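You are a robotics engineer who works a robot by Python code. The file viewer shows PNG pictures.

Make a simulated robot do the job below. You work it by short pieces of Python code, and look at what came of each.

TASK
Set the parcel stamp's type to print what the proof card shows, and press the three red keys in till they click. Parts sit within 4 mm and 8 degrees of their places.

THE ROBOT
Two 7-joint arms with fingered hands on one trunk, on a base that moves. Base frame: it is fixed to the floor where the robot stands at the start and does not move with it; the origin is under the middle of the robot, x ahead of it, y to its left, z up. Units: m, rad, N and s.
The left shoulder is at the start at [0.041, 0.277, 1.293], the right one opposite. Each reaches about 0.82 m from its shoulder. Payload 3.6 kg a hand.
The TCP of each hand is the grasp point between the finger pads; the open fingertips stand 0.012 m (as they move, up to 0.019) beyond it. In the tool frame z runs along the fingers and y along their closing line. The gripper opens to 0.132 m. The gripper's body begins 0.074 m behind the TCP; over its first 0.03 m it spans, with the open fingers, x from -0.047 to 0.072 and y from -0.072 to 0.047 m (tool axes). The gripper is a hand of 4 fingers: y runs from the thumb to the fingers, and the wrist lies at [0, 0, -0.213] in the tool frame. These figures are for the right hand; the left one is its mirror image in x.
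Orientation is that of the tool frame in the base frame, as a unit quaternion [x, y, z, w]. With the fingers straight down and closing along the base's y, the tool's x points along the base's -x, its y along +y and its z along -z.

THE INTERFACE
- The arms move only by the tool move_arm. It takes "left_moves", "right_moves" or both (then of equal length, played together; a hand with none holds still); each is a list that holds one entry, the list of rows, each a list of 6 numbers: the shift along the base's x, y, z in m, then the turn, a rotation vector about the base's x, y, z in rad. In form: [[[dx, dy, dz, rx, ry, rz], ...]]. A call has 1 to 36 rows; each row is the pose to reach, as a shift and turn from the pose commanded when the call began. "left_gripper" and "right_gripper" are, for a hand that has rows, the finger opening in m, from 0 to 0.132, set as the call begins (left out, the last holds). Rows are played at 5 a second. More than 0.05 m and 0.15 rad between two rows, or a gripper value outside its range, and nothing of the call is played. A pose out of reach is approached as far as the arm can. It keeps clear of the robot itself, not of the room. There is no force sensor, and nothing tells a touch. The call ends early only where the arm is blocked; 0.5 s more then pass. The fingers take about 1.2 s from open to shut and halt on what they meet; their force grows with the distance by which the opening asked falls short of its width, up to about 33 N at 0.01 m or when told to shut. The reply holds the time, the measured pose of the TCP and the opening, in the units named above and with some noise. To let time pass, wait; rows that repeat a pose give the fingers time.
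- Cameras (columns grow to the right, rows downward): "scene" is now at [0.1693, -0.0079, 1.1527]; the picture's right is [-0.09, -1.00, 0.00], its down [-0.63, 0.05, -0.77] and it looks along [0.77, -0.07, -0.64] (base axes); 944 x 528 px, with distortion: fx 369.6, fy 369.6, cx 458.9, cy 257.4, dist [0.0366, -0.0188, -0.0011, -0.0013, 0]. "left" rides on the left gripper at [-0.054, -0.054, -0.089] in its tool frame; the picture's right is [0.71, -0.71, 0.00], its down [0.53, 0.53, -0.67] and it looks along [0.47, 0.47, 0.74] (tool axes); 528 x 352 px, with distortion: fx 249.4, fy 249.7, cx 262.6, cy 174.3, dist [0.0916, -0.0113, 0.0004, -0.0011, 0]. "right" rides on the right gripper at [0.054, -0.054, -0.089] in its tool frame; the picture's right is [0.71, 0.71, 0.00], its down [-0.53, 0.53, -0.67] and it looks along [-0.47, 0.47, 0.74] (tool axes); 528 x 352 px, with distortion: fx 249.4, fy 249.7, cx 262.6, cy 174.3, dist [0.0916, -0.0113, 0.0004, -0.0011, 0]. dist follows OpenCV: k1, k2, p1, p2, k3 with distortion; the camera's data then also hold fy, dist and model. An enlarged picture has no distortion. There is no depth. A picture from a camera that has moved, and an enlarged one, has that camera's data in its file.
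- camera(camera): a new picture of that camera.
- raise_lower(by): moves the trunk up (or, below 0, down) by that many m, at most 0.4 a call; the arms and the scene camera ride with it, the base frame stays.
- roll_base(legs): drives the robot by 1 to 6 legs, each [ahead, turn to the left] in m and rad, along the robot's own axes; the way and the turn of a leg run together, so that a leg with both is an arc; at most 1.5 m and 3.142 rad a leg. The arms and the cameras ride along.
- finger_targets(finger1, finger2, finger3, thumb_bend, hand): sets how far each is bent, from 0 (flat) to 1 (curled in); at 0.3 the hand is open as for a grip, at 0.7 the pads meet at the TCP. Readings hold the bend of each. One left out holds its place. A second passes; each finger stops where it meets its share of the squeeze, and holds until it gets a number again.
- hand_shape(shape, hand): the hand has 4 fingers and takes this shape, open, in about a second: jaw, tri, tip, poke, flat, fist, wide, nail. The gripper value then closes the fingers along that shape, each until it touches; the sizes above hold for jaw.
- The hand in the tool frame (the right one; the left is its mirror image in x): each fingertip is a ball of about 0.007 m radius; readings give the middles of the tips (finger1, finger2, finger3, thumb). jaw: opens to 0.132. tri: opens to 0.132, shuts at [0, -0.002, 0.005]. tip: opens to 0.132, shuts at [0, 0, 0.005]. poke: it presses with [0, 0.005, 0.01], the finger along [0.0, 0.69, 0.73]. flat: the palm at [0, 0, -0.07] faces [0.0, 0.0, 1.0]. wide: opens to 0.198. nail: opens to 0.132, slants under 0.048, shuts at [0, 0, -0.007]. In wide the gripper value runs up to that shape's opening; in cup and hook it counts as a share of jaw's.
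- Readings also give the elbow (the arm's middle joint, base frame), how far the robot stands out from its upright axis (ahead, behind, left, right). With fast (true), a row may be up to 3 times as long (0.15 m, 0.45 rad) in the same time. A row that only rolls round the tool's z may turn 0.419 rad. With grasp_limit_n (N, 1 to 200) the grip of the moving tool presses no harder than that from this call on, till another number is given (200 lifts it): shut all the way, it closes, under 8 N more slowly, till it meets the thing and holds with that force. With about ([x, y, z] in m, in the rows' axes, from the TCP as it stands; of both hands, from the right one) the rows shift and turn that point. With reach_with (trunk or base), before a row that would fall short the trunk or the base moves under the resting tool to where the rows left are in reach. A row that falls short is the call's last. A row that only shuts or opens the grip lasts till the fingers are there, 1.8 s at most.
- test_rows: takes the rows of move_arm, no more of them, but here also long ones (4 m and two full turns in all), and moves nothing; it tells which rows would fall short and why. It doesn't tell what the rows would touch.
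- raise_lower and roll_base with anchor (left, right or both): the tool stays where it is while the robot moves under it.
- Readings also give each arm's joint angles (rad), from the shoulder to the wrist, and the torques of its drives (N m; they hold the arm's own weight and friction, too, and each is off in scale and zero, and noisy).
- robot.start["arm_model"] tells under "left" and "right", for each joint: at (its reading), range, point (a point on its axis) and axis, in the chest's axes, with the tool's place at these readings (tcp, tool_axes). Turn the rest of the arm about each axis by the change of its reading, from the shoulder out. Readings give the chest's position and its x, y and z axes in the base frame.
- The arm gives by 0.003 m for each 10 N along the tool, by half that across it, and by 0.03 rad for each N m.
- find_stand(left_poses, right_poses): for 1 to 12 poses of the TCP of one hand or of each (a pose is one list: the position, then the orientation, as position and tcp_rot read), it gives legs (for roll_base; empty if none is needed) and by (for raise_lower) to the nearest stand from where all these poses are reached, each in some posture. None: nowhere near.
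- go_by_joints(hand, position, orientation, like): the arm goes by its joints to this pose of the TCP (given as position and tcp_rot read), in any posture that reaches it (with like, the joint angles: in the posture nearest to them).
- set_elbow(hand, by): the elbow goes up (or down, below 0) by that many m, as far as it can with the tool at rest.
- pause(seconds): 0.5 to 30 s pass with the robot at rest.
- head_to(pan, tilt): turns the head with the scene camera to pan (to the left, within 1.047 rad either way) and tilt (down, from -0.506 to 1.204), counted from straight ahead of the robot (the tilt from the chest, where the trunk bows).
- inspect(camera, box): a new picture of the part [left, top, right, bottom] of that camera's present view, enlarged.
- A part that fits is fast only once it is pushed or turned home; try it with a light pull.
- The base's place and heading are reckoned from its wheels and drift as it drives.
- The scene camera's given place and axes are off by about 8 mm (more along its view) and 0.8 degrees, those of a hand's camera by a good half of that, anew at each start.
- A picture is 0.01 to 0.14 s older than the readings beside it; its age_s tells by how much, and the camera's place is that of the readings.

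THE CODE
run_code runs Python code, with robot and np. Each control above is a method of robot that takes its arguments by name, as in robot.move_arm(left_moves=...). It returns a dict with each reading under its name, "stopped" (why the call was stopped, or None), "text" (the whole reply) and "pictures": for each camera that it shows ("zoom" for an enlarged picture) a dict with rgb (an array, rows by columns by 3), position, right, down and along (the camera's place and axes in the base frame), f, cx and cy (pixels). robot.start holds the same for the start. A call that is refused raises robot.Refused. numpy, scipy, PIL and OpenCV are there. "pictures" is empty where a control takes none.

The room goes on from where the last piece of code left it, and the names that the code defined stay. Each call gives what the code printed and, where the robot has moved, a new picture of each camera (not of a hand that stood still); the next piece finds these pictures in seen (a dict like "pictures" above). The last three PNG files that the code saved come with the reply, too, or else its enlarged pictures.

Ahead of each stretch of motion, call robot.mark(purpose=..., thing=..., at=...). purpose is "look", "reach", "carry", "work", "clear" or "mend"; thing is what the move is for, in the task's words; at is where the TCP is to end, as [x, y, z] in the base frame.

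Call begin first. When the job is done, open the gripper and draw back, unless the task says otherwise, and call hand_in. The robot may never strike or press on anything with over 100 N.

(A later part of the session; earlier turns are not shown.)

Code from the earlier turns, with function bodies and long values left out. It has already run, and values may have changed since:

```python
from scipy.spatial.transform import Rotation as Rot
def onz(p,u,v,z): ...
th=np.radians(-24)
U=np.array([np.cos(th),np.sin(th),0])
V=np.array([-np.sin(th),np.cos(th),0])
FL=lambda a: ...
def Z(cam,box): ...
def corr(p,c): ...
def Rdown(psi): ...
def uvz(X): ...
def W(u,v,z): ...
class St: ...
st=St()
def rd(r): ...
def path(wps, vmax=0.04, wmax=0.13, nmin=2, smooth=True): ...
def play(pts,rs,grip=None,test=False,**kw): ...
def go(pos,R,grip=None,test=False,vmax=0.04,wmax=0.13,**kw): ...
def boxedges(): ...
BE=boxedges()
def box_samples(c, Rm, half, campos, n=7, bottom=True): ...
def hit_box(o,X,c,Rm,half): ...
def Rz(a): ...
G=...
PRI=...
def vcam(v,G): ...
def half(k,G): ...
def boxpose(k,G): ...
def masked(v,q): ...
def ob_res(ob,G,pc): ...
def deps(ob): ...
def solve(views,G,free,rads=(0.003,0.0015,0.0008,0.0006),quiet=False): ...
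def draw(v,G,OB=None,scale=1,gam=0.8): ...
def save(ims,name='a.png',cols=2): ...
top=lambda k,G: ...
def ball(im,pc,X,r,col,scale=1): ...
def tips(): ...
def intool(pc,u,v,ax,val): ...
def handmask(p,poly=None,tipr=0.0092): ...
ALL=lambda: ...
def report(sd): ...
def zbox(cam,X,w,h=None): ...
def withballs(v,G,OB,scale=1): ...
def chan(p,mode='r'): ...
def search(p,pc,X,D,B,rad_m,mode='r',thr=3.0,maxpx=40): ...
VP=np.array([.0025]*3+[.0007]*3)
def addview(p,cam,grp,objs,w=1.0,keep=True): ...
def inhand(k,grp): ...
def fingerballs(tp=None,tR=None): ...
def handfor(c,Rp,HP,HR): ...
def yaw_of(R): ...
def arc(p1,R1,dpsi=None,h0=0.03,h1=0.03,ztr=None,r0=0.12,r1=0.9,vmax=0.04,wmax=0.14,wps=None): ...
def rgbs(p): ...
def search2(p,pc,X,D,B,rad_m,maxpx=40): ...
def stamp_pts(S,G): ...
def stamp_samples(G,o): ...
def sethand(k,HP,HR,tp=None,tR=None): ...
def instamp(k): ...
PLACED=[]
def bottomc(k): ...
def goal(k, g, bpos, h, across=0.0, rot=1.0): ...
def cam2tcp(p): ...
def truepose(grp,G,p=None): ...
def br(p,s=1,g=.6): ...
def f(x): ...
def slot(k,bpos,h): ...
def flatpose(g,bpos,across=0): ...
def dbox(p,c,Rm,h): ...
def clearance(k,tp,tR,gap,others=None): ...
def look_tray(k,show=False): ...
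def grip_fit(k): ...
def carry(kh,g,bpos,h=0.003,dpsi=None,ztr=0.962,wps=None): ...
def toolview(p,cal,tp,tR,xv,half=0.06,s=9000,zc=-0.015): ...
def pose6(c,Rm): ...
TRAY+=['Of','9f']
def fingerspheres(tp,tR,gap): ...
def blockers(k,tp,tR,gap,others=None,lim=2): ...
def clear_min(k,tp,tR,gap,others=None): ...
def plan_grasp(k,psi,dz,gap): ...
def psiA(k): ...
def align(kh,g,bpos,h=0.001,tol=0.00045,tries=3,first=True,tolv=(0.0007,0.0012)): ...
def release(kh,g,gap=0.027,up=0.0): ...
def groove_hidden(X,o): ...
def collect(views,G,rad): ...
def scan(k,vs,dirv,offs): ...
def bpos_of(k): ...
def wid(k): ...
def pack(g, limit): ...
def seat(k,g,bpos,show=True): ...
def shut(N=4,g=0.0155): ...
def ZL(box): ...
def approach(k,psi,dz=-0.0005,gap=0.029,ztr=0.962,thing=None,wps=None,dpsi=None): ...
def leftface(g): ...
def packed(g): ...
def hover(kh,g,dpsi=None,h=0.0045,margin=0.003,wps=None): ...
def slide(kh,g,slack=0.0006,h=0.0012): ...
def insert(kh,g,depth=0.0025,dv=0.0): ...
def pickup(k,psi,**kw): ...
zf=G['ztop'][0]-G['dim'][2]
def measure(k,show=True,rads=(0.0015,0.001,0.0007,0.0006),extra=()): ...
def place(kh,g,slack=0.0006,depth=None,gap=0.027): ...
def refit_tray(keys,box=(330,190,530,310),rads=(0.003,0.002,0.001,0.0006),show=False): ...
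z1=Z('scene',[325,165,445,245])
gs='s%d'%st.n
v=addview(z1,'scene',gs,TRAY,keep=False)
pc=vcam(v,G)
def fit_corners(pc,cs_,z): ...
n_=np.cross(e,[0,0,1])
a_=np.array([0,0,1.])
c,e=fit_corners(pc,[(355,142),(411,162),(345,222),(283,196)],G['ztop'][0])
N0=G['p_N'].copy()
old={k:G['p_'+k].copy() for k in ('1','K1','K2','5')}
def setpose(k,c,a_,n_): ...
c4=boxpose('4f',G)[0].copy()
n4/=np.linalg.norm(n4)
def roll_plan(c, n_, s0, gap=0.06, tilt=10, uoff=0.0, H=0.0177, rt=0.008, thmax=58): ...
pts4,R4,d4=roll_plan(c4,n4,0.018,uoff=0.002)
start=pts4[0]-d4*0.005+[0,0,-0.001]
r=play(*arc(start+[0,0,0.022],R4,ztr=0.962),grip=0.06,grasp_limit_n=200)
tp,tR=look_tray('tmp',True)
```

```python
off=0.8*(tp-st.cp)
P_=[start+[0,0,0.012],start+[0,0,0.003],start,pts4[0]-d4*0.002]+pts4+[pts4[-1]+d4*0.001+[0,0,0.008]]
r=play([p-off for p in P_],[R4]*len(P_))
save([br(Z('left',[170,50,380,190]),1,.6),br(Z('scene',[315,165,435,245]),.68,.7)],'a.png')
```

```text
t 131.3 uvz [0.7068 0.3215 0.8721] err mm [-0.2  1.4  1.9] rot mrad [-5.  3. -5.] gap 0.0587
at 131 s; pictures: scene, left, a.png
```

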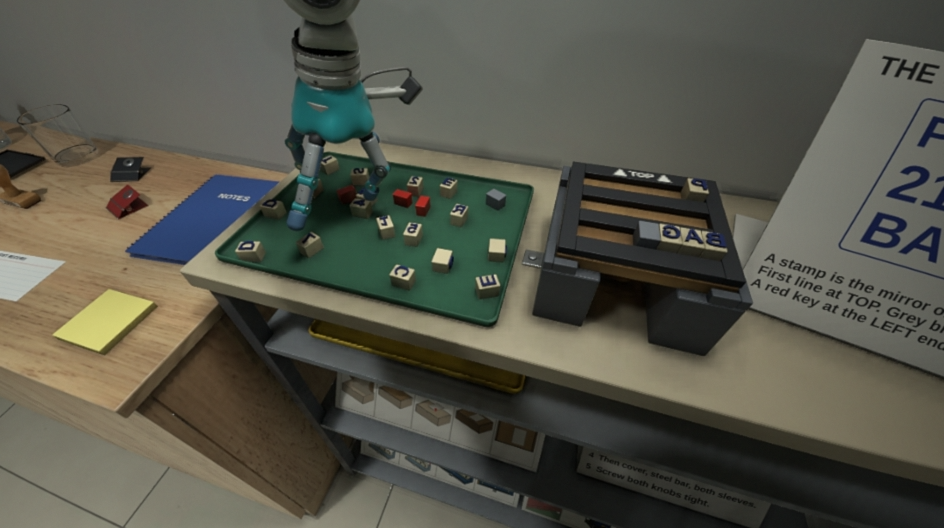

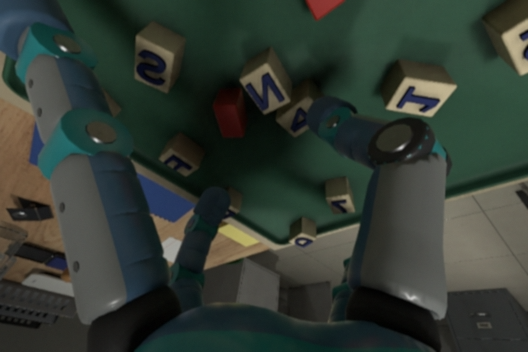

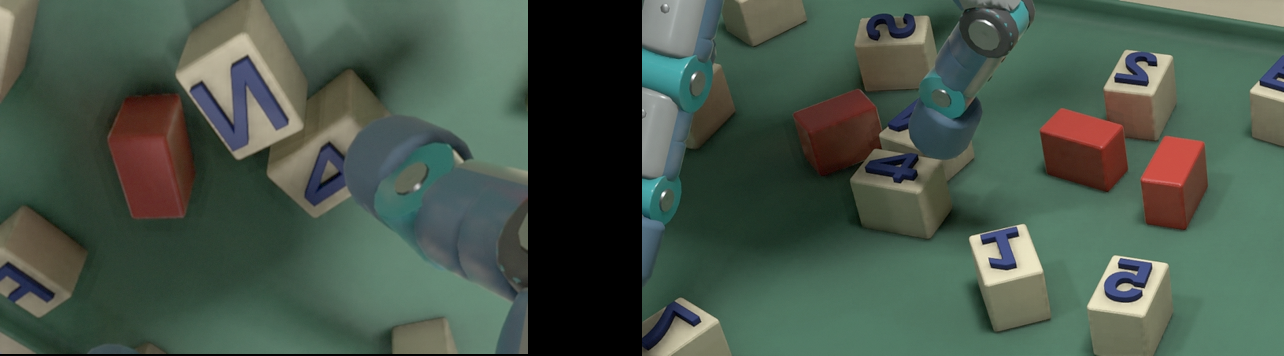

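```python
TRAY.remove('4f'); TRAY.append('4'); G['p_4']=np.r_[W(0.7055,0.299,0)[:2],th+np.pi/2]
def refit_both(keys,sbox,rads=(0.003,0.002,0.001,0.0006),show=True):
    st.n+=1; gs,gl='s%d'%st.n,'l%d'%st.n
    vs=[addview(Z('scene',list(sbox)),'scene',gs,TRAY,keep=False),addview(ZL([130,10,400,190]),'left',gl,TRAY,keep=False)]
    FB=fingerballs(*truepose(gl,G))
    for v in vs: v['only']=[k for k in TRAY if k not in keys]; v['n']=10; v['balls']=FB
    vs[1]['mask']=handmask(vs[1]['p'],st.poly); PRI['v_'+gl]=(np.zeros(6),np.array([.003]*3+[.0012]*3))
    solve(vs,G,['v_'+gs,'v_'+gl],rads=(0.0025,0.0015,0.0007),quiet=True)
    for v in vs: v['only']=list(keys)
    for k in keys:
        x0=G['p_'+k].copy(); PRI['p_'+k]=(x0,np.array([.005,.005,.2]) if len(x0)==3 else np.array([.004,.004,.0001,.05,.05,.05]))
    OB,sd=solve(vs,G,['p_'+k for k in keys],rads=rads)
    for k in keys: c,Rm,h=boxpose(k,G); print(k,uvz(c),round(np.degrees(np.arctan2(Rm[:,0]@V,Rm[:,0]@U)),1))
    if show: save([draw(vs[1],G,OB,1,0.6),draw(vs[0],G,OB,0.68,0.7)],'b.png')
    return OB
OB=refit_both(['4','N'],(315,165,435,245))
```

```text
n 187 median |r| 0.95 inl 0.66
4 [0.7059 0.2981 0.835 ] 91.5
N [0.7288 0.3012 0.835 ] -11.8
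at 131 s; pictures: b.png
```

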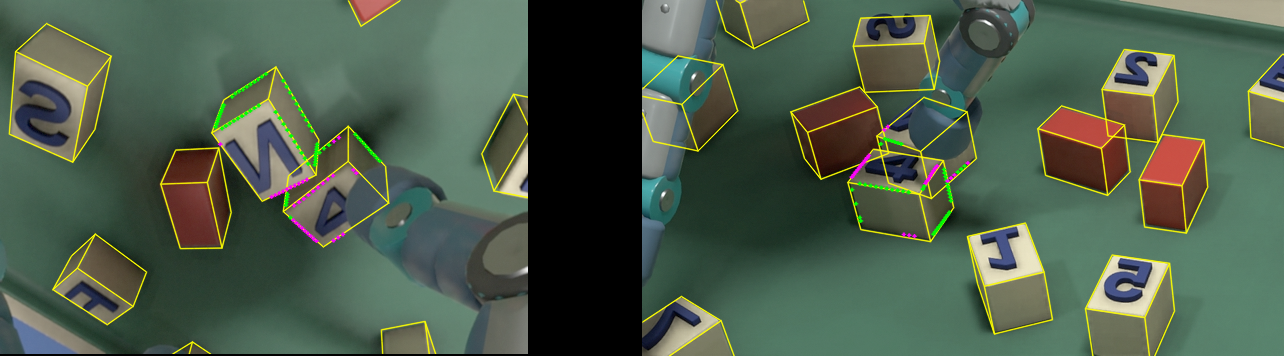

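```python
def air_fit(kh):
    st.n+=1; gl,gs='l%d'%st.n,'s%d'%st.n; objs=[kh]+TRAY
    vs=[addview(ZL(bx),'left',gl,objs,keep=False) for bx in ([190,95,340,195],[110,0,440,220])]
    G['v_'+gl]=G['v_'+st.gl].copy()*0.7; PRI['v_'+gl]=(G['v_'+gl].copy(),VP); tp,tR=truepose(gl,G); sethand(kh,st.HP,st.HR,tp,tR)
    vs.append(addview(zbox('scene',G['p_'+kh][:3],110),'scene',gs,objs,keep=False))
    FB=fingerballs(tp,tR)+[(p,rr+0.003) for p,rr,n in fingerspheres(tp,tR,0.02) if n!='pinch']
    for v in vs: v['balls']=FB if v['cam']=='scene' else FB[:18]; v['n']=10; v['mask']=handmask(v['p'],st.poly) if v['cam']=='left' else None; v['only']=list(TRAY)
    solve(vs,G,['v_'+gl,'v_'+gs],rads=(0.002,0.001),quiet=True); sethand(kh,st.HP,st.HR,*truepose(gl,G))
    for v in vs: v['only']=None
    PRI['p_'+kh]=(G['p_'+kh].copy(),np.array([.001]*3+[.03]*3))
    OB,sd=solve(vs,G,['p_'+kh,'v_'+gl,'v_'+gs],rads=(0.0015,0.001,0.0006),quiet=True); st.gl=gl
    st.HP,st.HR=inhand(kh,gl); n=[sum(len(o['r']) for o in OB if o['v'] is v and o['k']==kh) for v in vs]; print('   pts',n)
    save([draw(vs[0],G,OB,1.0,0.6),draw(vs[2],G,OB,0.68,0.6)],'a.png'); return n
approach('4',psiA('4'),dz=-0.001,ztr=0.876)
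r=shut()
sa0=ZL([190,95,340,195])
for i in range(2):
    r=robot.pause(seconds=0.8); rd(r); print(r['t'],r['left_finger_gap'],r['left_fingertips'])
kh=grip_fit('4'); sa1=st.gv[0]['p']
robot.mark(purpose='carry',thing=st.thing,at=FL(slot(-1,0.072,0)[0]))
r=go(st.cp+[0,0,0.010],st.cR,vmax=0.004); print(r['left_fingertips'])
air_fit(kh); save([br(sa0),br(sa1)],'b.png')
```

```text
grasp 4 psi -23 (0, 0.001, 0) ['pinch-K1 3.8', 'pinch-N 9.6', 'pinch-1 9.8']
t 132.5 uvz [0.705  0.3005 0.863 ] err mm [0.1 2.4 0.4] rot mrad [-4.  1. -3.] gap 0.0247 
n 480 median |r| 0.98 inl 0.78
true-reading mm [-0.6 -2.6 -0.8] piece top in tool [-1.5  0.1 18.6]
t 133.3 uvz [0.7047 0.2986 0.843 ] err mm [-0.6  0.4  0.1] rot mrad [-2.  2. -3.] gap 0.0281 
n 317 median |r| 1.14 inl 0.76
true-reading mm [-0.7 -1.1  0.1] piece top in tool [-2.   0.6 -0.5]
   off the plan (tool) mm [ 1.  -0.6 -0.5]
shut t 134.4 gap 0.0206 [[-0.0912, -0.0005, -0.005], [0.0004, 0.0178, 0.0042], [0.0912, 0.0005, -0.0052], [-0.0002, -0.0144, 0.005]]
135.2 0.0196 [[-0.0855, 0.0003, -0.0014], [0.0004, 0.0178, 0.0042], [0.0839, -0.0003, -0.0002], [-0.0002, -0.0144, 0.005]]
136.0 0.0196 [[-0.0855, 0.0003, -0.0014], [0.0004, 0.0178, 0.0042], [0.0834, -0.0004, 0.0001], [-0.0002, -0.0144, 0.005]]
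n 698 median |r| 0.71 inl 0.82
in hand mm [-2.1  0.9  7.1] turn about tool xyz deg [ 0.1 -0.8  0.5]
t 136.9 uvz [0.7063 0.2989 0.8521] err mm [ 1.   0.7 -0.8] rot mrad [-4. -1. -3.] gap 0.0196 
[[-0.0855, 0.0003, -0.0014], [0.0004, 0.0178, 0.0042], [0.0834, -0.0004, 0.0001], [-0.0002, -0.0144, 0.005]]
in hand mm [-2.   0.8  7. ] turn about tool xyz deg [ 0.2 -1.   0.6]
   pts [42, 39, 43]
at 137 s; pictures: scene, left, a.png, b.png
```

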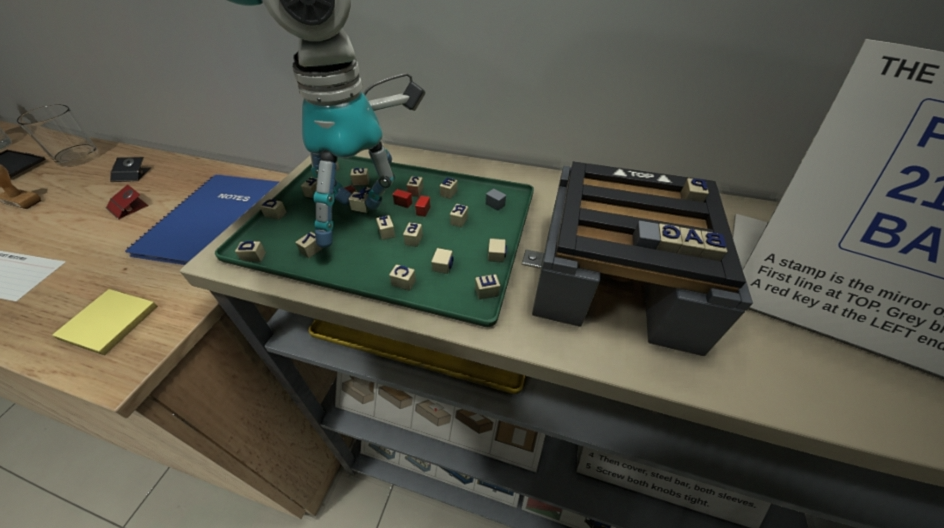

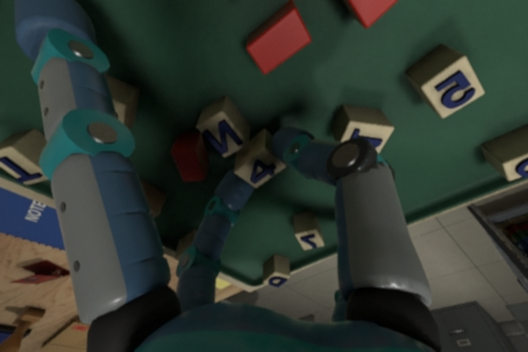

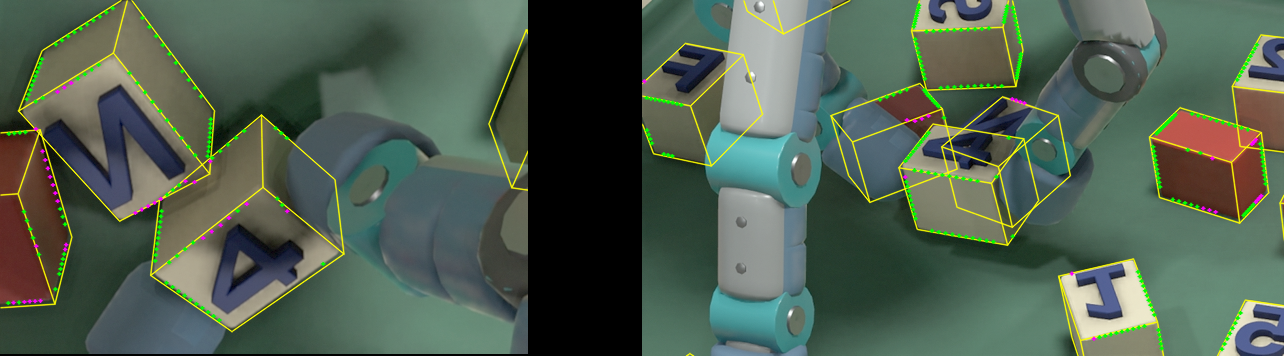

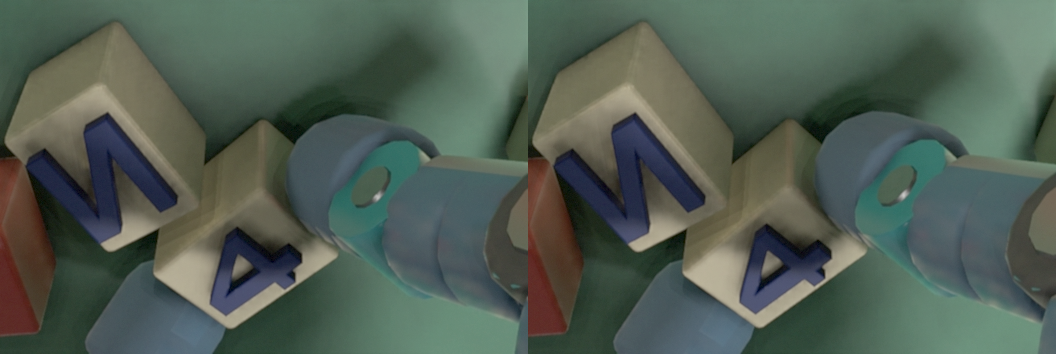

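```python
def carry(kh,g,bpos,h=0.003,dpsi=None,ztr=0.962,wps=None):
    c,Rp=slot(g,bpos,h)
    if st.flip: Rp=Rp*Rot.from_euler('z',np.pi)
    p1,R1=handfor(c,Rp,st.HP,st.HR); st.flip=False
    robot.mark(purpose='carry',thing=st.thing,at=FL(p1-[0,0,h+0.002]))
    pts,rs=arc(p1,R1,dpsi=dpsi,ztr=ztr,wps=wps,vmax=0.028,wmax=0.12)
    if len(pts)>36: pts,rs=arc(p1,R1,dpsi=dpsi,ztr=ztr,wps=wps,vmax=0.035,wmax=0.145)
    t=play(pts,rs,test=True)['text']
    if not t.startswith('every row'): print(t); raise Exception('reach')
    return play(pts,rs)
def hover(kh,g,dpsi=None,h=0.0048,margin=0.003,wps=None):
    b=min(leftface(g)+wid(kh)/2+margin,G['sdim'][0]+0.004)
    r=carry(kh,g,b,h=h,dpsi=dpsi,wps=wps); T=r['left_fingertips']; print('   gap',r['left_finger_gap'],T[1],T[3],'q7',r['left_joint angles'][6])
    if r['left_finger_gap']<0.0165: raise Exception('lost')
    st.vl=np.array([.001,.001,-.001,0,.0,.0007]); st.last=measure(kh,rads=(0.0025,0.0015,0.001,0.0006)); print('   true-cmd',np.round(uvz(truepose(st.gl,G)[0]-st.cp)*1e3,1))
    if sum(len(o['r']) for o in st.OB if o['k']==kh)<60: raise Exception('poor fit')
hover(kh,-1)
place(kh,-1)
```

```text
t 140.9 uvz [0.6472 0.0076 0.9337] err mm [ 0.4  1.9 -0.4] rot mrad [ 4. -0. -6.] gap 0.0196 
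   gap 0.0196 [0.0004, 0.0178, 0.0042] [-0.0002, -0.0144, 0.005] q7 -1.614
in hand mm [-2.   0.9  7.2] turn about tool xyz deg [-0.9 -0.2  1.1]
4h groove -1 bottom centre: across 1.08, from right end 77.12, over ribs 3.63 mm; tilt(u,v),yaw deg [ 0.9 -1.  -0.8]
   pts [46, 38, 41, 37] inl 0.96
   true-cmd [ 0.8  1.8 -0.9]
t 141.6 uvz [0.6454 0.0031 0.9305] err mm [-0.4  1.2 -1.1] rot mrad [ 4. -2. -1.] gap 0.0196 
in hand mm [-1.9  1.1  7.4] turn about tool xyz deg [-1.2 -0.2  1.5]
4h groove -1 bottom centre: across 0.27, from right end 73.64, over ribs 1.39 mm; tilt(u,v),yaw deg [ 0.1 -0.4 -0.1]
   pts [42, 39, 40, 38] inl 0.95
t 142.5 uvz [0.6458 0.0026 0.9281] err mm [0.1 0.4 0.4] rot mrad [ 4. -2. -1.] gap 0.0196 
in hand mm [-2.   1.1  7.4] turn about tool xyz deg [-1.6 -0.1  1.7]
4h groove -1 bottom centre: across 0.19, from right end 72.58, over ribs -0.76 mm; tilt(u,v),yaw deg [ 0.2 -0.9 -0.3]
   pts [34, 32, 32, 32] inl 0.95
CHECK before release
at 143 s; pictures: scene, left, a.png
```

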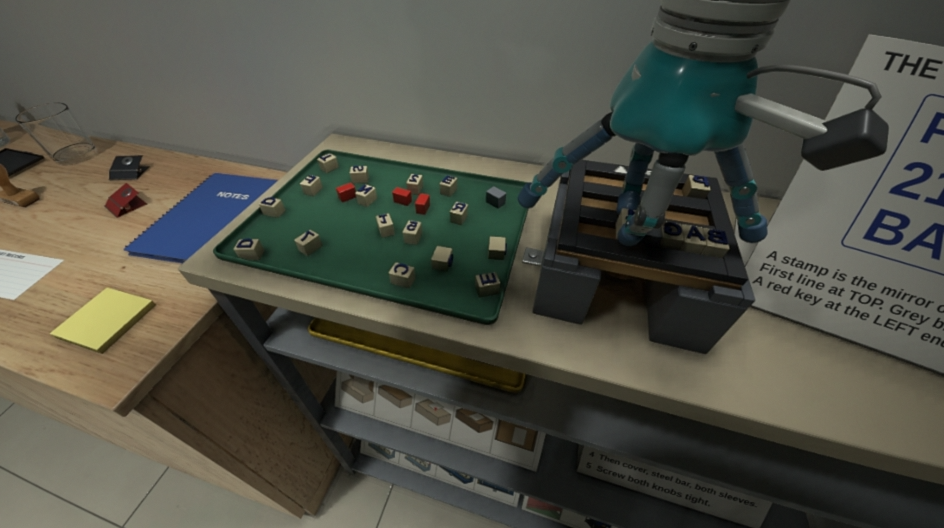

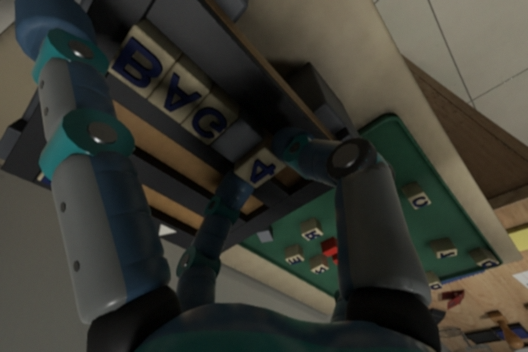

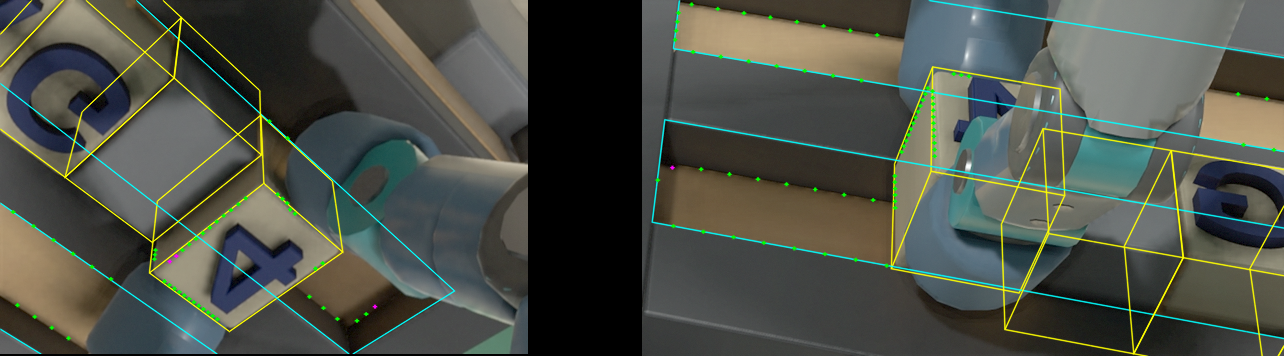

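```python
def finish(kh,g,gap=0.027):
    o,rv=st.last
    if o[2]>-0.0012 and abs(o[0])<0.0008:
        go(st.cp+[0,0,-0.0015]-Rz(G['stamp'][2])[:,0]*o[0]*0.5,st.cR); st.last=measure(kh); o,rv=st.last
    if o[2]>-0.001 or abs(o[0])>0.0008 or np.abs(rv).max()>0.07: print('CHECK before release'); return False
    res=release(kh,g,gap=gap); ok=res[0][2]<-0.006
    if not ok: print('CHECK seat')
    return ok
def place(kh,g,slack=0.0006,depth=None,gap=0.027):
    b=slide(kh,g,slack); o,rv=st.last
    if abs(o[0])>0.0012 or o[2]<-0.0004 or abs(o[1]-b)>0.0018: print('CHECK before insert'); return False
    if depth is None: depth=float(np.clip(st.HP[2]+0.00855-0.0125-0.0003,0.0025,0.004))
    insert(kh,g,depth=depth,dv=0.0003); return finish(kh,g,gap)
def shut(N=4,g=0.0155):
    r=robot.move_arm(left_moves=[[[0,0,0,0,0,0]]],left_gripper=g,grasp_limit_n=N); r=robot.pause(seconds=1.0); rd(r); print('shut t',r['t'],'gap',r['left_finger_gap'],r['left_fingertips']); return r
def pickup(k,psi,dz=-0.0005,**kw):
    approach(k,psi,dz=dz,**kw)
    if abs(st.goff[0])>0.0022 or abs(st.goff[2])>0.0014 or abs(st.goff[1])>0.0025:
        go(st.cp-st.gR.apply(st.goff)*0.9,st.cR); look_tray(k)
    r=shut()
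    if not 0.017<r['left_finger_gap']<0.023: raise Exception('odd grip')
    kh=grip_fit(k); h0=st.HP.copy()
    robot.mark(purpose='carry',thing=st.thing,at=FL(slot(0,0.056,0)[0]))
    r=go(st.cp+[0,0,0.010],st.cR,vmax=0.004); n=air_fit(kh)
    if np.linalg.norm(st.HP-h0)>0.0015 or n[0]<20 or r['left_finger_gap']<0.017: raise Exception('moved in the grip')
    return kh
if finish(kh,-1):
    kh=pickup('7',psiA('7'))
    hover(kh,-1)
```

```text
t 143.5 uvz [0.645  0.0024 0.9257] err mm [-0.6  0.3 -0.5] rot mrad [ 4. -2. -1.] gap 0.0196 
in hand mm [-1.7  1.4  7.5] turn about tool xyz deg [-2.2  0.9  1.7]
4h groove -1 bottom centre: across -0.05, from right end 72.43, over ribs -3.30 mm; tilt(u,v),yaw deg [ 1.1 -1.4 -0.4]
   pts [40, 38, 39, 37] inl 0.93
open t 144.8 0.0264 [[-0.0937, 0.0005, -0.0069], [-0.0004, 0.0202, 0.0055], [0.0944, 0.0005, -0.0084], [0.0004, -0.0197, 0.0057]]
4z groove -1 bottom centre: across 0.13, from right end 72.62, over ribs -7.16 mm; tilt(u,v),yaw deg [-0.8 -1.8 -0.6]
   pts [36, 0, 38, 0]
grasp 7 psi -134 (1.5, 0, 0) ['side-D1 3.6', 'side-floor 10.7', 'side-C 16.2']
t 148.0 uvz [0.6297 0.3252 0.8646] err mm [1.  1.4 1.5] rot mrad [ 3.  3. -4.] gap 0.0286 
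n 136 median |r| 0.74 inl 0.93
true-reading mm [-0.5 -0.9  0.5] piece top in tool [-1.1 -0.3 21.5]
t 148.8 uvz [0.6268 0.3249 0.8433] err mm [-1.4  1.4  1.7] rot mrad [ 3.  3. -1.] gap 0.0286 
n 59 median |r| 0.68 inl 0.97
true-reading mm [ 1.1 -1.3 -1.2] piece top in tool [ 0.6  0.6 -1.5]
   off the plan (tool) mm [-0.4 -0.6  1. ]
shut t 150.9 gap 0.0202 [[-0.083, 0.0, 0.0002], [0.0001, 0.0162, 0.0047], [0.0851, 0.0003, -0.0017], [0.0, -0.0167, 0.0055]]
n 136 median |r| 0.36 inl 0.95
in hand mm [0.4 0.4 7.1] turn about tool xyz deg [ 0.6 -0.9 -1.1]
t 152.0 uvz [0.6267 0.3242 0.8536] err mm [-1.5  0.7  2. ] rot mrad [ 3.  3. -1.] gap 0.0202 
in hand mm [0.4 0.5 7.3] turn about tool xyz deg [ 0.5 -1.2 -1.4]
   pts [41, 40, 40]
t 156.1 uvz [0.6468 0.0197 0.9342] err mm [-0.3 -0.1 -0.1] rot mrad [ 1.  2. -8.] gap 0.0203 
   gap 0.0203 [0.0001, 0.0162, 0.0047] [0.0, -0.0167, 0.0055] q7 -1.646
in hand mm [ 0.2 -0.1  6.3] turn about tool xyz deg [-0.2 -2.2 -0.8]
7h groove -1 bottom centre: across -0.34, from right end 91.24, over ribs 5.60 mm; tilt(u,v),yaw deg [-1.  -0.6 -1.1]
   pts [47, 1, 43, 1] inl 1.0
   true-cmd [ 0.2 -0.1 -0.2]
at 156 s; pictures: scene, left, a.png
```

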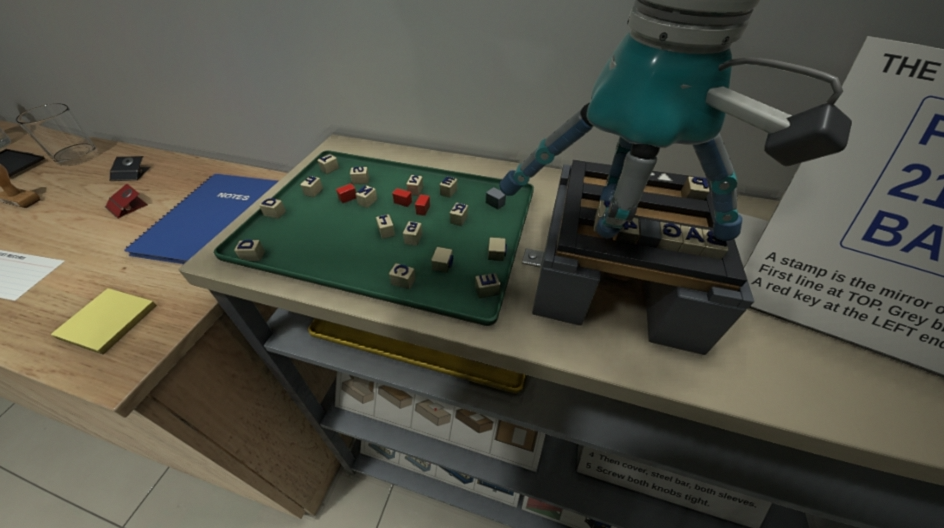

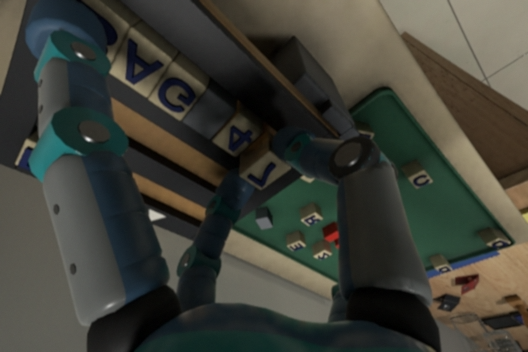

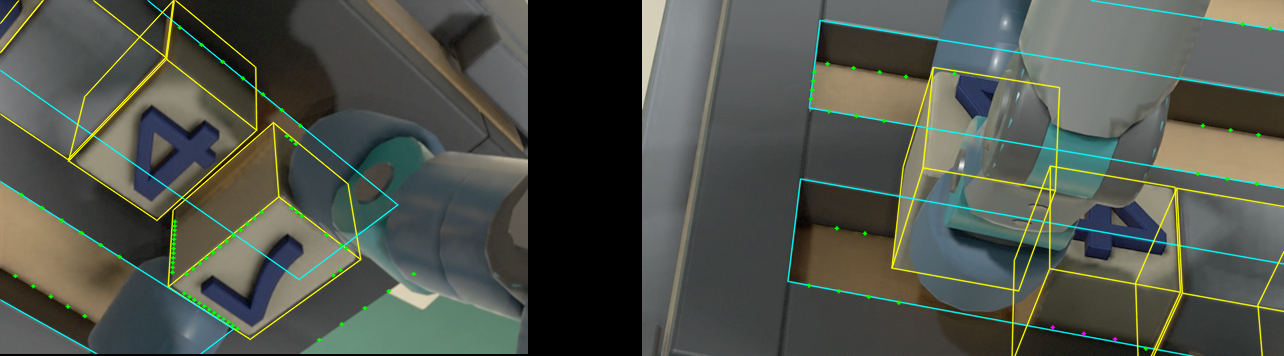

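```python
def measure(k,show=True,rads=(0.0015,0.001,0.0007,0.0006),extra=()):
    st.n+=1; gl,gs='l%d'%st.n,'s%d'%st.n; objs=[k,'stamp']+PLACED
    va=addview(ZL([190,95,340,195]),'left',gl,objs,keep=False); vc=addview(ZL([150,0,498,232]),'left',gl,objs,keep=False); ve=addview(ZL([130,120,400,300]),'left',gl,objs,keep=False)
    G['v_'+gl]=st.vl.copy()*0.7; PRI['v_'+gl]=(st.vl.copy()*0.7,VP)
    sethand(k,st.HP,st.HR,*truepose(gl,G))
    vb=addview(zbox('scene',G['p_'+k][:3],100),'scene',gs,objs,keep=False); vd=addview(Z('scene',[545,140,765,300]),'scene',gs,objs,keep=False)
    vs=[va,vb,vc,vd,ve]; FB=fingerballs(*truepose(gl,G))
    for v in vs: v['balls']=FB; v['n']=12; v['mask']=handmask(v['p'],st.poly) if v['cam']=='left' else None; v['only']=['stamp']
    solve(vs,G,['v_'+gl,'v_'+gs],rads=rads[:2],quiet=True)
    sethand(k,st.HP,st.HR,*truepose(gl,G)); FB=fingerballs(*truepose(gl,G))
    for v in vs[:4]: v['only']=[k,'stamp']; v['balls']=FB if v['cam']=='left' else [(c,r_-0.0018) for c,r_ in FB]
    PRI['p_'+k]=(G['p_'+k].copy(),np.array([.0004]*3+[.02]*3))
    OB,sd=solve(vs,G,['p_'+k,'v_'+gl,'v_'+gs],rads=rads[-3:],quiet=True)
    st.vl=G['v_'+gl].copy(); st.vs=vs; st.OB=OB; st.gl=gl
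    st.HP,st.HR=inhand(k,gl); out=instamp(k); rr=np.concatenate([o['r'] for o in OB if o['k']==k]); print('   pts',[sum(len(o['r']) for o in OB if o['v'] is v and o['k']==k) for v in vs[:4]],'inl',round(np.mean(np.abs(rr)<2),2),'stamp pts',[sum(len(o['r']) for o in OB if o['v'] is v and o['k']=='stamp') for v in vs])
    if show: save([draw(va,G,OB,1.0,0.6),draw(vb,G,OB,0.68,0.6)],'a.png')
    return out
st.HP=np.array([0.0004,0.0005,0.0073]); st.last=measure(kh)
```

```text
in hand mm [0.5 0.2 6.8] turn about tool xyz deg [-0.6 -2.3 -0.5]
7h groove -1 bottom centre: across 0.07, from right end 91.46, over ribs 5.15 mm; tilt(u,v),yaw deg [-1.1 -1.  -1.4]
   pts [48, 2, 45, 1] inl 1.0 stamp pts [23, 34, 63, 109, 70]
at 156 s; pictures: a.png
```

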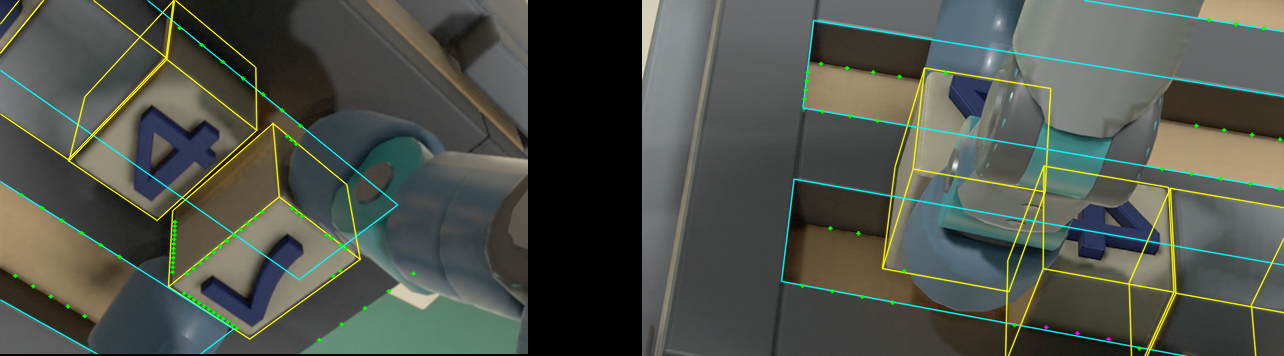

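```python
def box_samples(c,Rm,half,campos,n=7,bottom=True):
    out=[]
    for n1,n2,d in BE:
        mid=c+Rm@((n1+n2)*half); v=Rm.T@(campos-mid); v/=np.linalg.norm(v); v1,v2=n1@v,n2@v
        if v1<=0 and v2<=0: continue
        if v1>0 and v2>0:
            if n2[2]!=1 or min(v1,v2)<0.1: continue
            nn=(n1+n2)/np.sqrt(2); br=-n1+n2
        else:
            if max(v1,v2)<0.01: continue
            if n2[2]==-1 and not bottom: continue
            nn=abs(v2)*n1+abs(v1)*n2; nn/=np.linalg.norm(nn); br=-nn
        for t in np.linspace(-0.75,0.75,n): out.append((n1+n2+t*d,nn,d,br,float(v1>0 and v2>0)))
    return [np.array(a) for a in zip(*out)]
st.last=measure(kh)
place(kh,-1)
```

```text
in hand mm [0.4 0.1 6.6] turn about tool xyz deg [-0.8 -2.   0.1]
7h groove -1 bottom centre: across -0.17, from right end 91.29, over ribs 5.50 mm; tilt(u,v),yaw deg [-0.8 -1.1 -2. ]
   pts [48, 25, 43, 25] inl 0.97 stamp pts [22, 33, 63, 111, 71]
t 157.0 uvz [0.6453 0.0172 0.9314] err mm [-2.3 -0.2  1.4] rot mrad [-7.  2. -1.] gap 0.018 
in hand mm [0.4 0.6 7.1] turn about tool xyz deg [ 0.6 -2.5  0.6]
7h groove -1 bottom centre: across -0.23, from right end 89.51, over ribs 1.25 mm; tilt(u,v),yaw deg [-1.   1.3 -0. ]
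   pts [38, 37, 35, 39] inl 0.95 stamp pts [15, 26, 52, 103, 62]
t 157.9 uvz [0.6471 0.0168 0.9292] err mm [-0.6 -1.   3.3] rot mrad [-14.  -2.  -6.] gap 0.0196 
in hand mm [0.3 0.5 6.6] turn about tool xyz deg [ 0.2 -2.7  0.6]
7h groove -1 bottom centre: across 0.47, from right end 89.70, over ribs 0.08 mm; tilt(u,v),yaw deg [-1.3  0.8 -0.2]
   pts [37, 28, 32, 26] inl 0.99 stamp pts [16, 25, 54, 103, 63]
t 158.7 uvz [0.6468 0.0164 0.9287] err mm [-0.7 -1.3  4.3] rot mrad [-19.   1.  -4.] gap 0.0196 
in hand mm [0.3 0.5 6.7] turn about tool xyz deg [ 0.4 -2.9  0.6]
7h groove -1 bottom centre: across 0.29, from right end 89.21, over ribs -0.70 mm; tilt(u,v),yaw deg [-1.9  1.  -0.2]
   pts [37, 37, 31, 36] inl 0.97 stamp pts [13, 27, 50, 103, 63]
CHECK before release
at 159 s; pictures: scene, left, a.png
```

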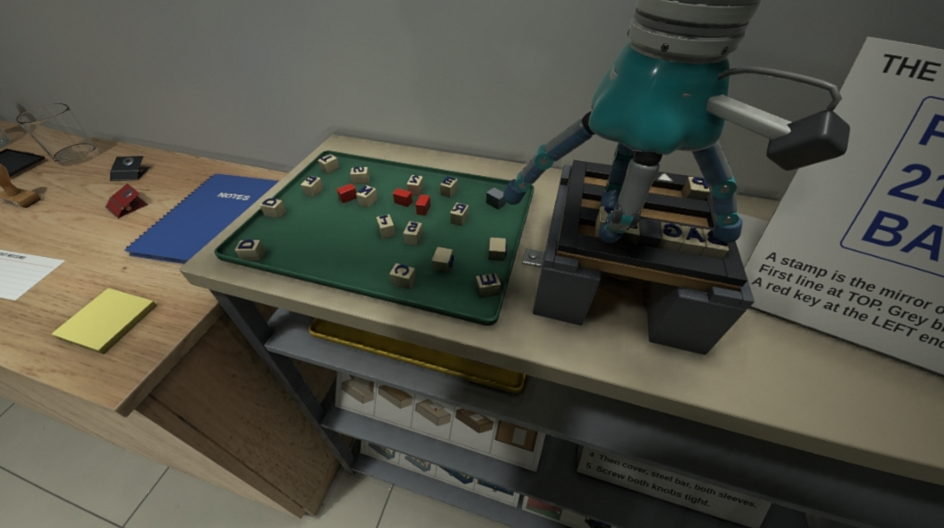

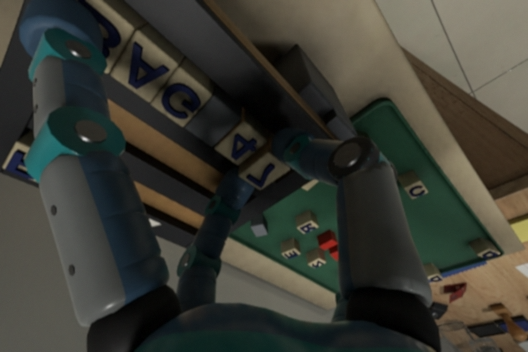

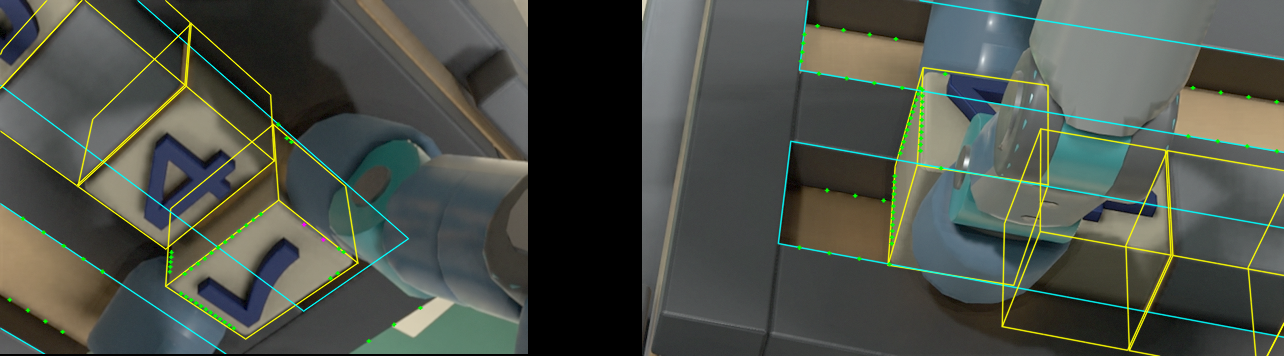

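```python
release(kh,-1,up=0.0025); print(uvz(st.p-st.cp)*1e3)
save([br(Z('scene',[545,150,765,290]),1,.7)],'b.png')
```

```text
open t 159.4 0.024 [[-0.0859, -0.0008, -0.0013], [-0.0002, 0.0189, 0.0045], [0.0833, 0.0001, 0.0003], [0.0001, -0.0178, 0.005]]
7z groove -1 bottom centre: across -0.19, from right end 88.88, over ribs -7.24 mm; tilt(u,v),yaw deg [-0.7 -0.   0.5]
   pts [10, 0, 28, 0]
[-0.4301 -0.4158  2.3498]
at 159 s; pictures: scene, left, a.png, b.png
```

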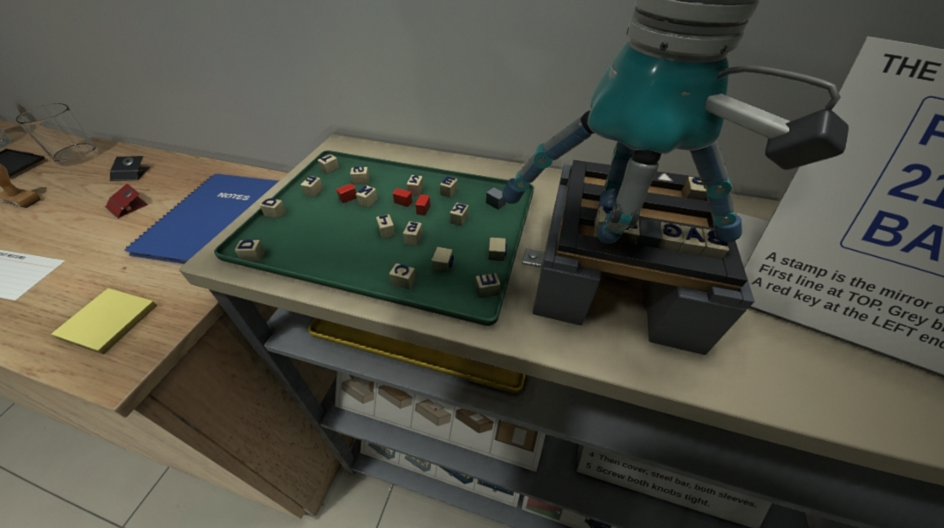

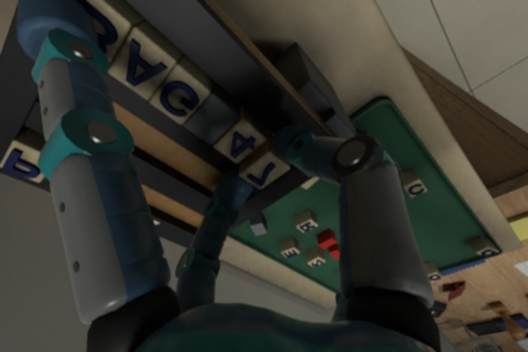

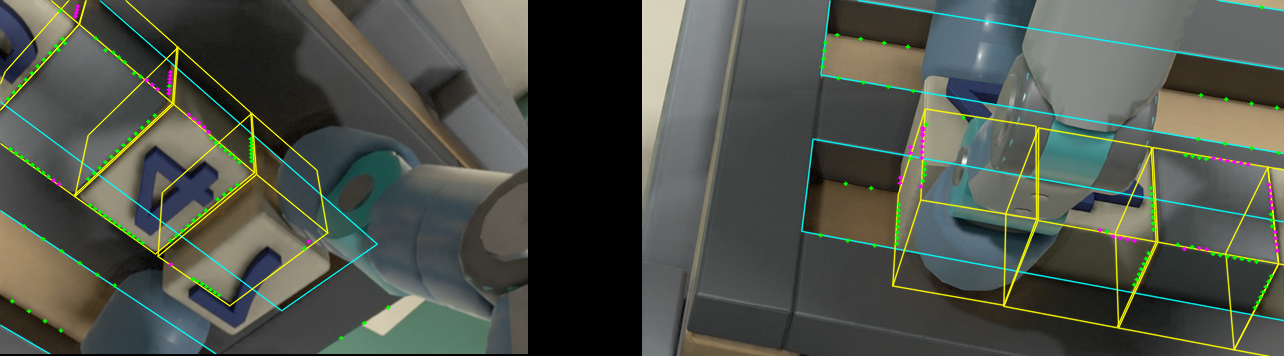

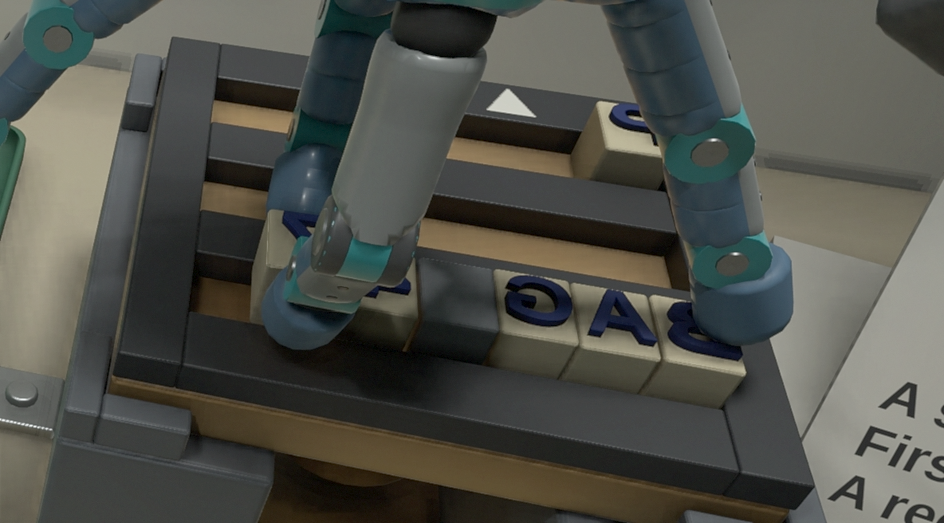

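```python
r=robot.pause(seconds=0.6); rd(r); print(r['left_finger_gap'],r['left_fingertips'],uvz(st.p-st.cp)*1e3)
seat('7z',-1,0.089)
```

```text
0.026 [[-0.0854, -0.0001, -0.0021], [0.0004, 0.0198, 0.0052], [0.0833, 0.0001, 0.0003], [0.0001, -0.0191, 0.0052]] [-0.3995 -0.7305  1.8498]
7z groove -1 bottom centre: across 0.14, from right end 89.46, over ribs -7.04 mm; tilt(u,v),yaw deg [-0.9  0.4 -0.1]
   pts [22, 0, 33, 0]
at 160 s; pictures: scene, a.png
```

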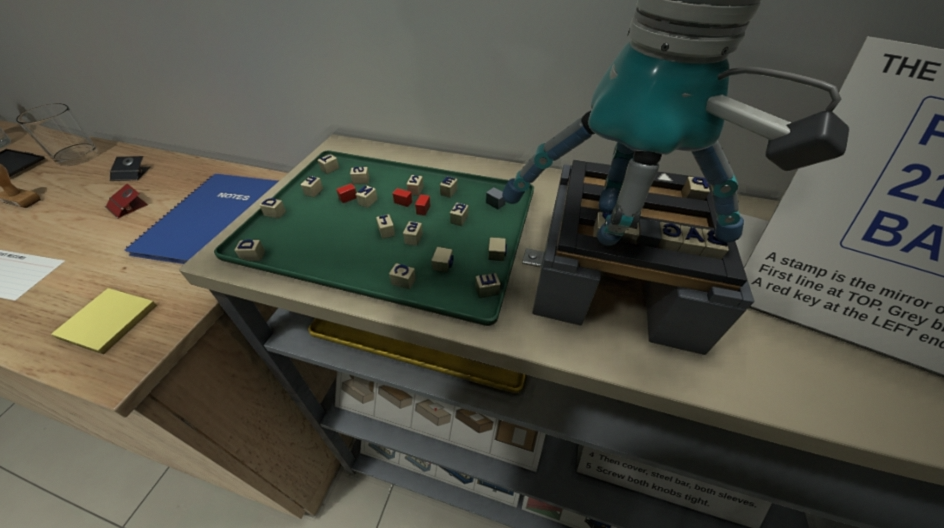

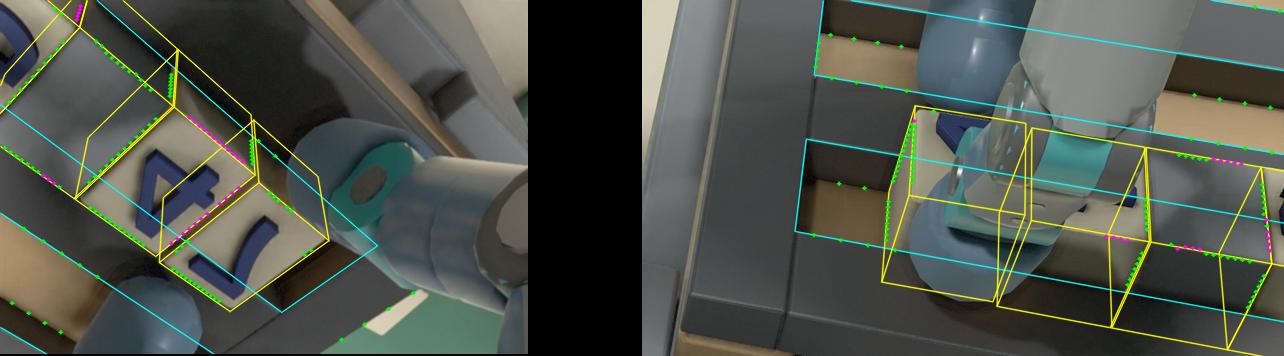

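```python
for k in ('Of','9f'):
    c,Rm,h=boxpose(k,G); n_=Rm[:,2].copy(); n_[2]=0; n_/=np.linalg.norm(n_); a_=np.cross([0,0,1],n_); setpose(k,np.r_[c[:2],zf+0.008],a_,n_); print(k,uvz(c),uvz(n_))
cO,RmO,_=boxpose('Of',G)
ptsO,RO,dO=roll_plan(cO,RmO[:,2],0.0128,H=0.0185,thmax=66)
start=ptsO[0]-dO*0.005+[0,0,-0.0005]
print(uvz(start),np.degrees(yaw_of(RO)))
for p in (start,ptsO[2],ptsO[-1]): print(clear_min('Of',p,RO,0.06))
robot.mark(purpose='mend',thing='type piece O (roll it face up)',at=FL(ptsO[-1]))
r=go(st.cp+[0,0,0.016],st.cR,vmax=0.008)
r=play(*arc(start+[0,0,0.022],RO,ztr=0.962),grip=0.06); print(r['left_fingertips'])
G['p_tmp']=np.r_[cO[:2],0]; tp,tR=look_tray('tmp',True); print(uvz(tp-st.cp)*1e3)
```

```text
Of [0.6471 0.17   0.8345] [ 0.03   -0.9996  0.    ]
9f [0.6796 0.1149 0.8345] [ 0.1708 -0.9853  0.    ]
[0.6467 0.1845 0.8495] -22.281667758165327
(np.float64(0.00694018040107768), ['side-R 6.9', 'pinch-5 14.1', 'pinch-9f 16.5'])
(np.float64(0.01842372636354391), ['side-R 18.4', 'pinch-5 20.0', 'side-K3 23.2'])
(np.float64(0.022190169555576407), ['side-K3 22.2', 'pinch-1 23.9', 'side-floor 33.5'])
t 161.2 uvz [0.6468 0.0183 0.9439] err mm [-0.7  0.5  1. ] rot mrad [ 1. -1. -6.] gap 0.0269 
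t 164.6 uvz [0.6466 0.1842 0.8716] err mm [-0.1 -0.3  0.1] rot mrad [ 1.  0. -1.] gap 0.0606 
[[-0.0976, -0.0002, -0.0103], [0.0003, 0.0369, 0.0052], [0.0956, -0.0003, -0.0094], [0.0003, -0.0372, 0.0056]]
n 289 median |r| 0.47 inl 0.9
true-reading mm [ 0.6 -0.6  1.6] piece top in tool [  0.5 -18.5  26.8]
[ 0.502  -0.8704  1.7331]
at 165 s; pictures: scene, left, b.png
```

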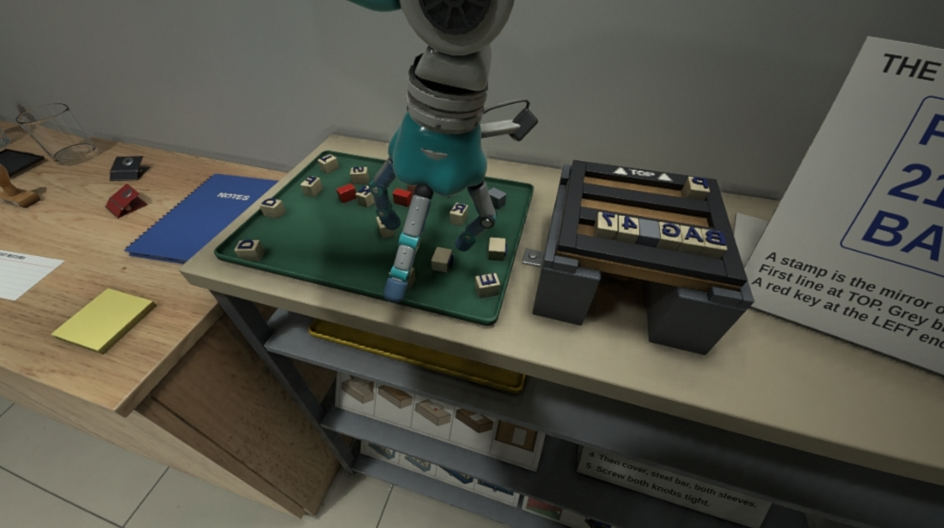

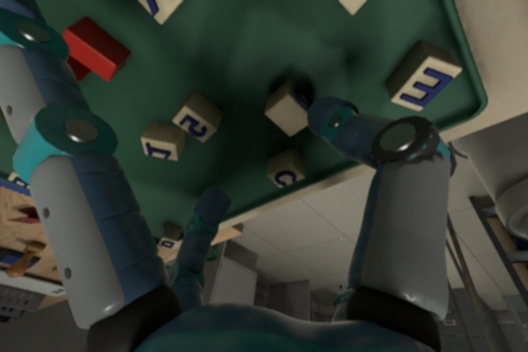

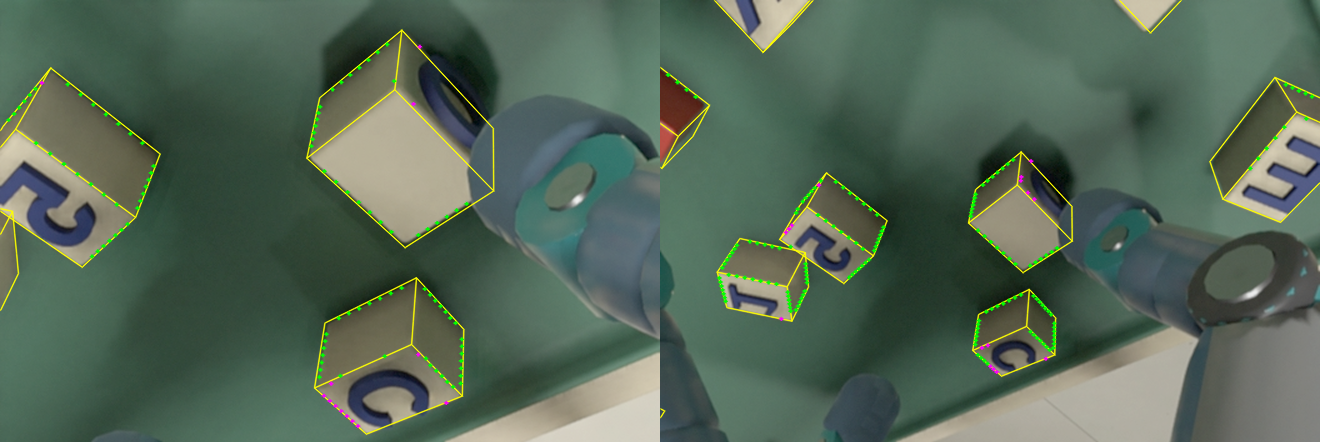

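```python
off=0.8*(tp-st.cp)
P_=[start+[0,0,0.012],start+[0,0,0.003],start,ptsO[0]-dO*0.0025]+ptsO+[ptsO[-1]+dO*0.001+[0,0,0.008]]
r=play([p-off for p in P_],[RO]*len(P_))
save([br(Z('left',[170,50,380,190]),1,.6),br(Z('scene',[390,215,520,295]),.68,.7)],'a.png')
```

```text
t 167.4 uvz [0.6455 0.2121 0.8701] err mm [ 0.1  0.3 -0.1] rot mrad [ 2. -4. -3.] gap 0.0605
at 167 s; pictures: scene, left, a.png
```

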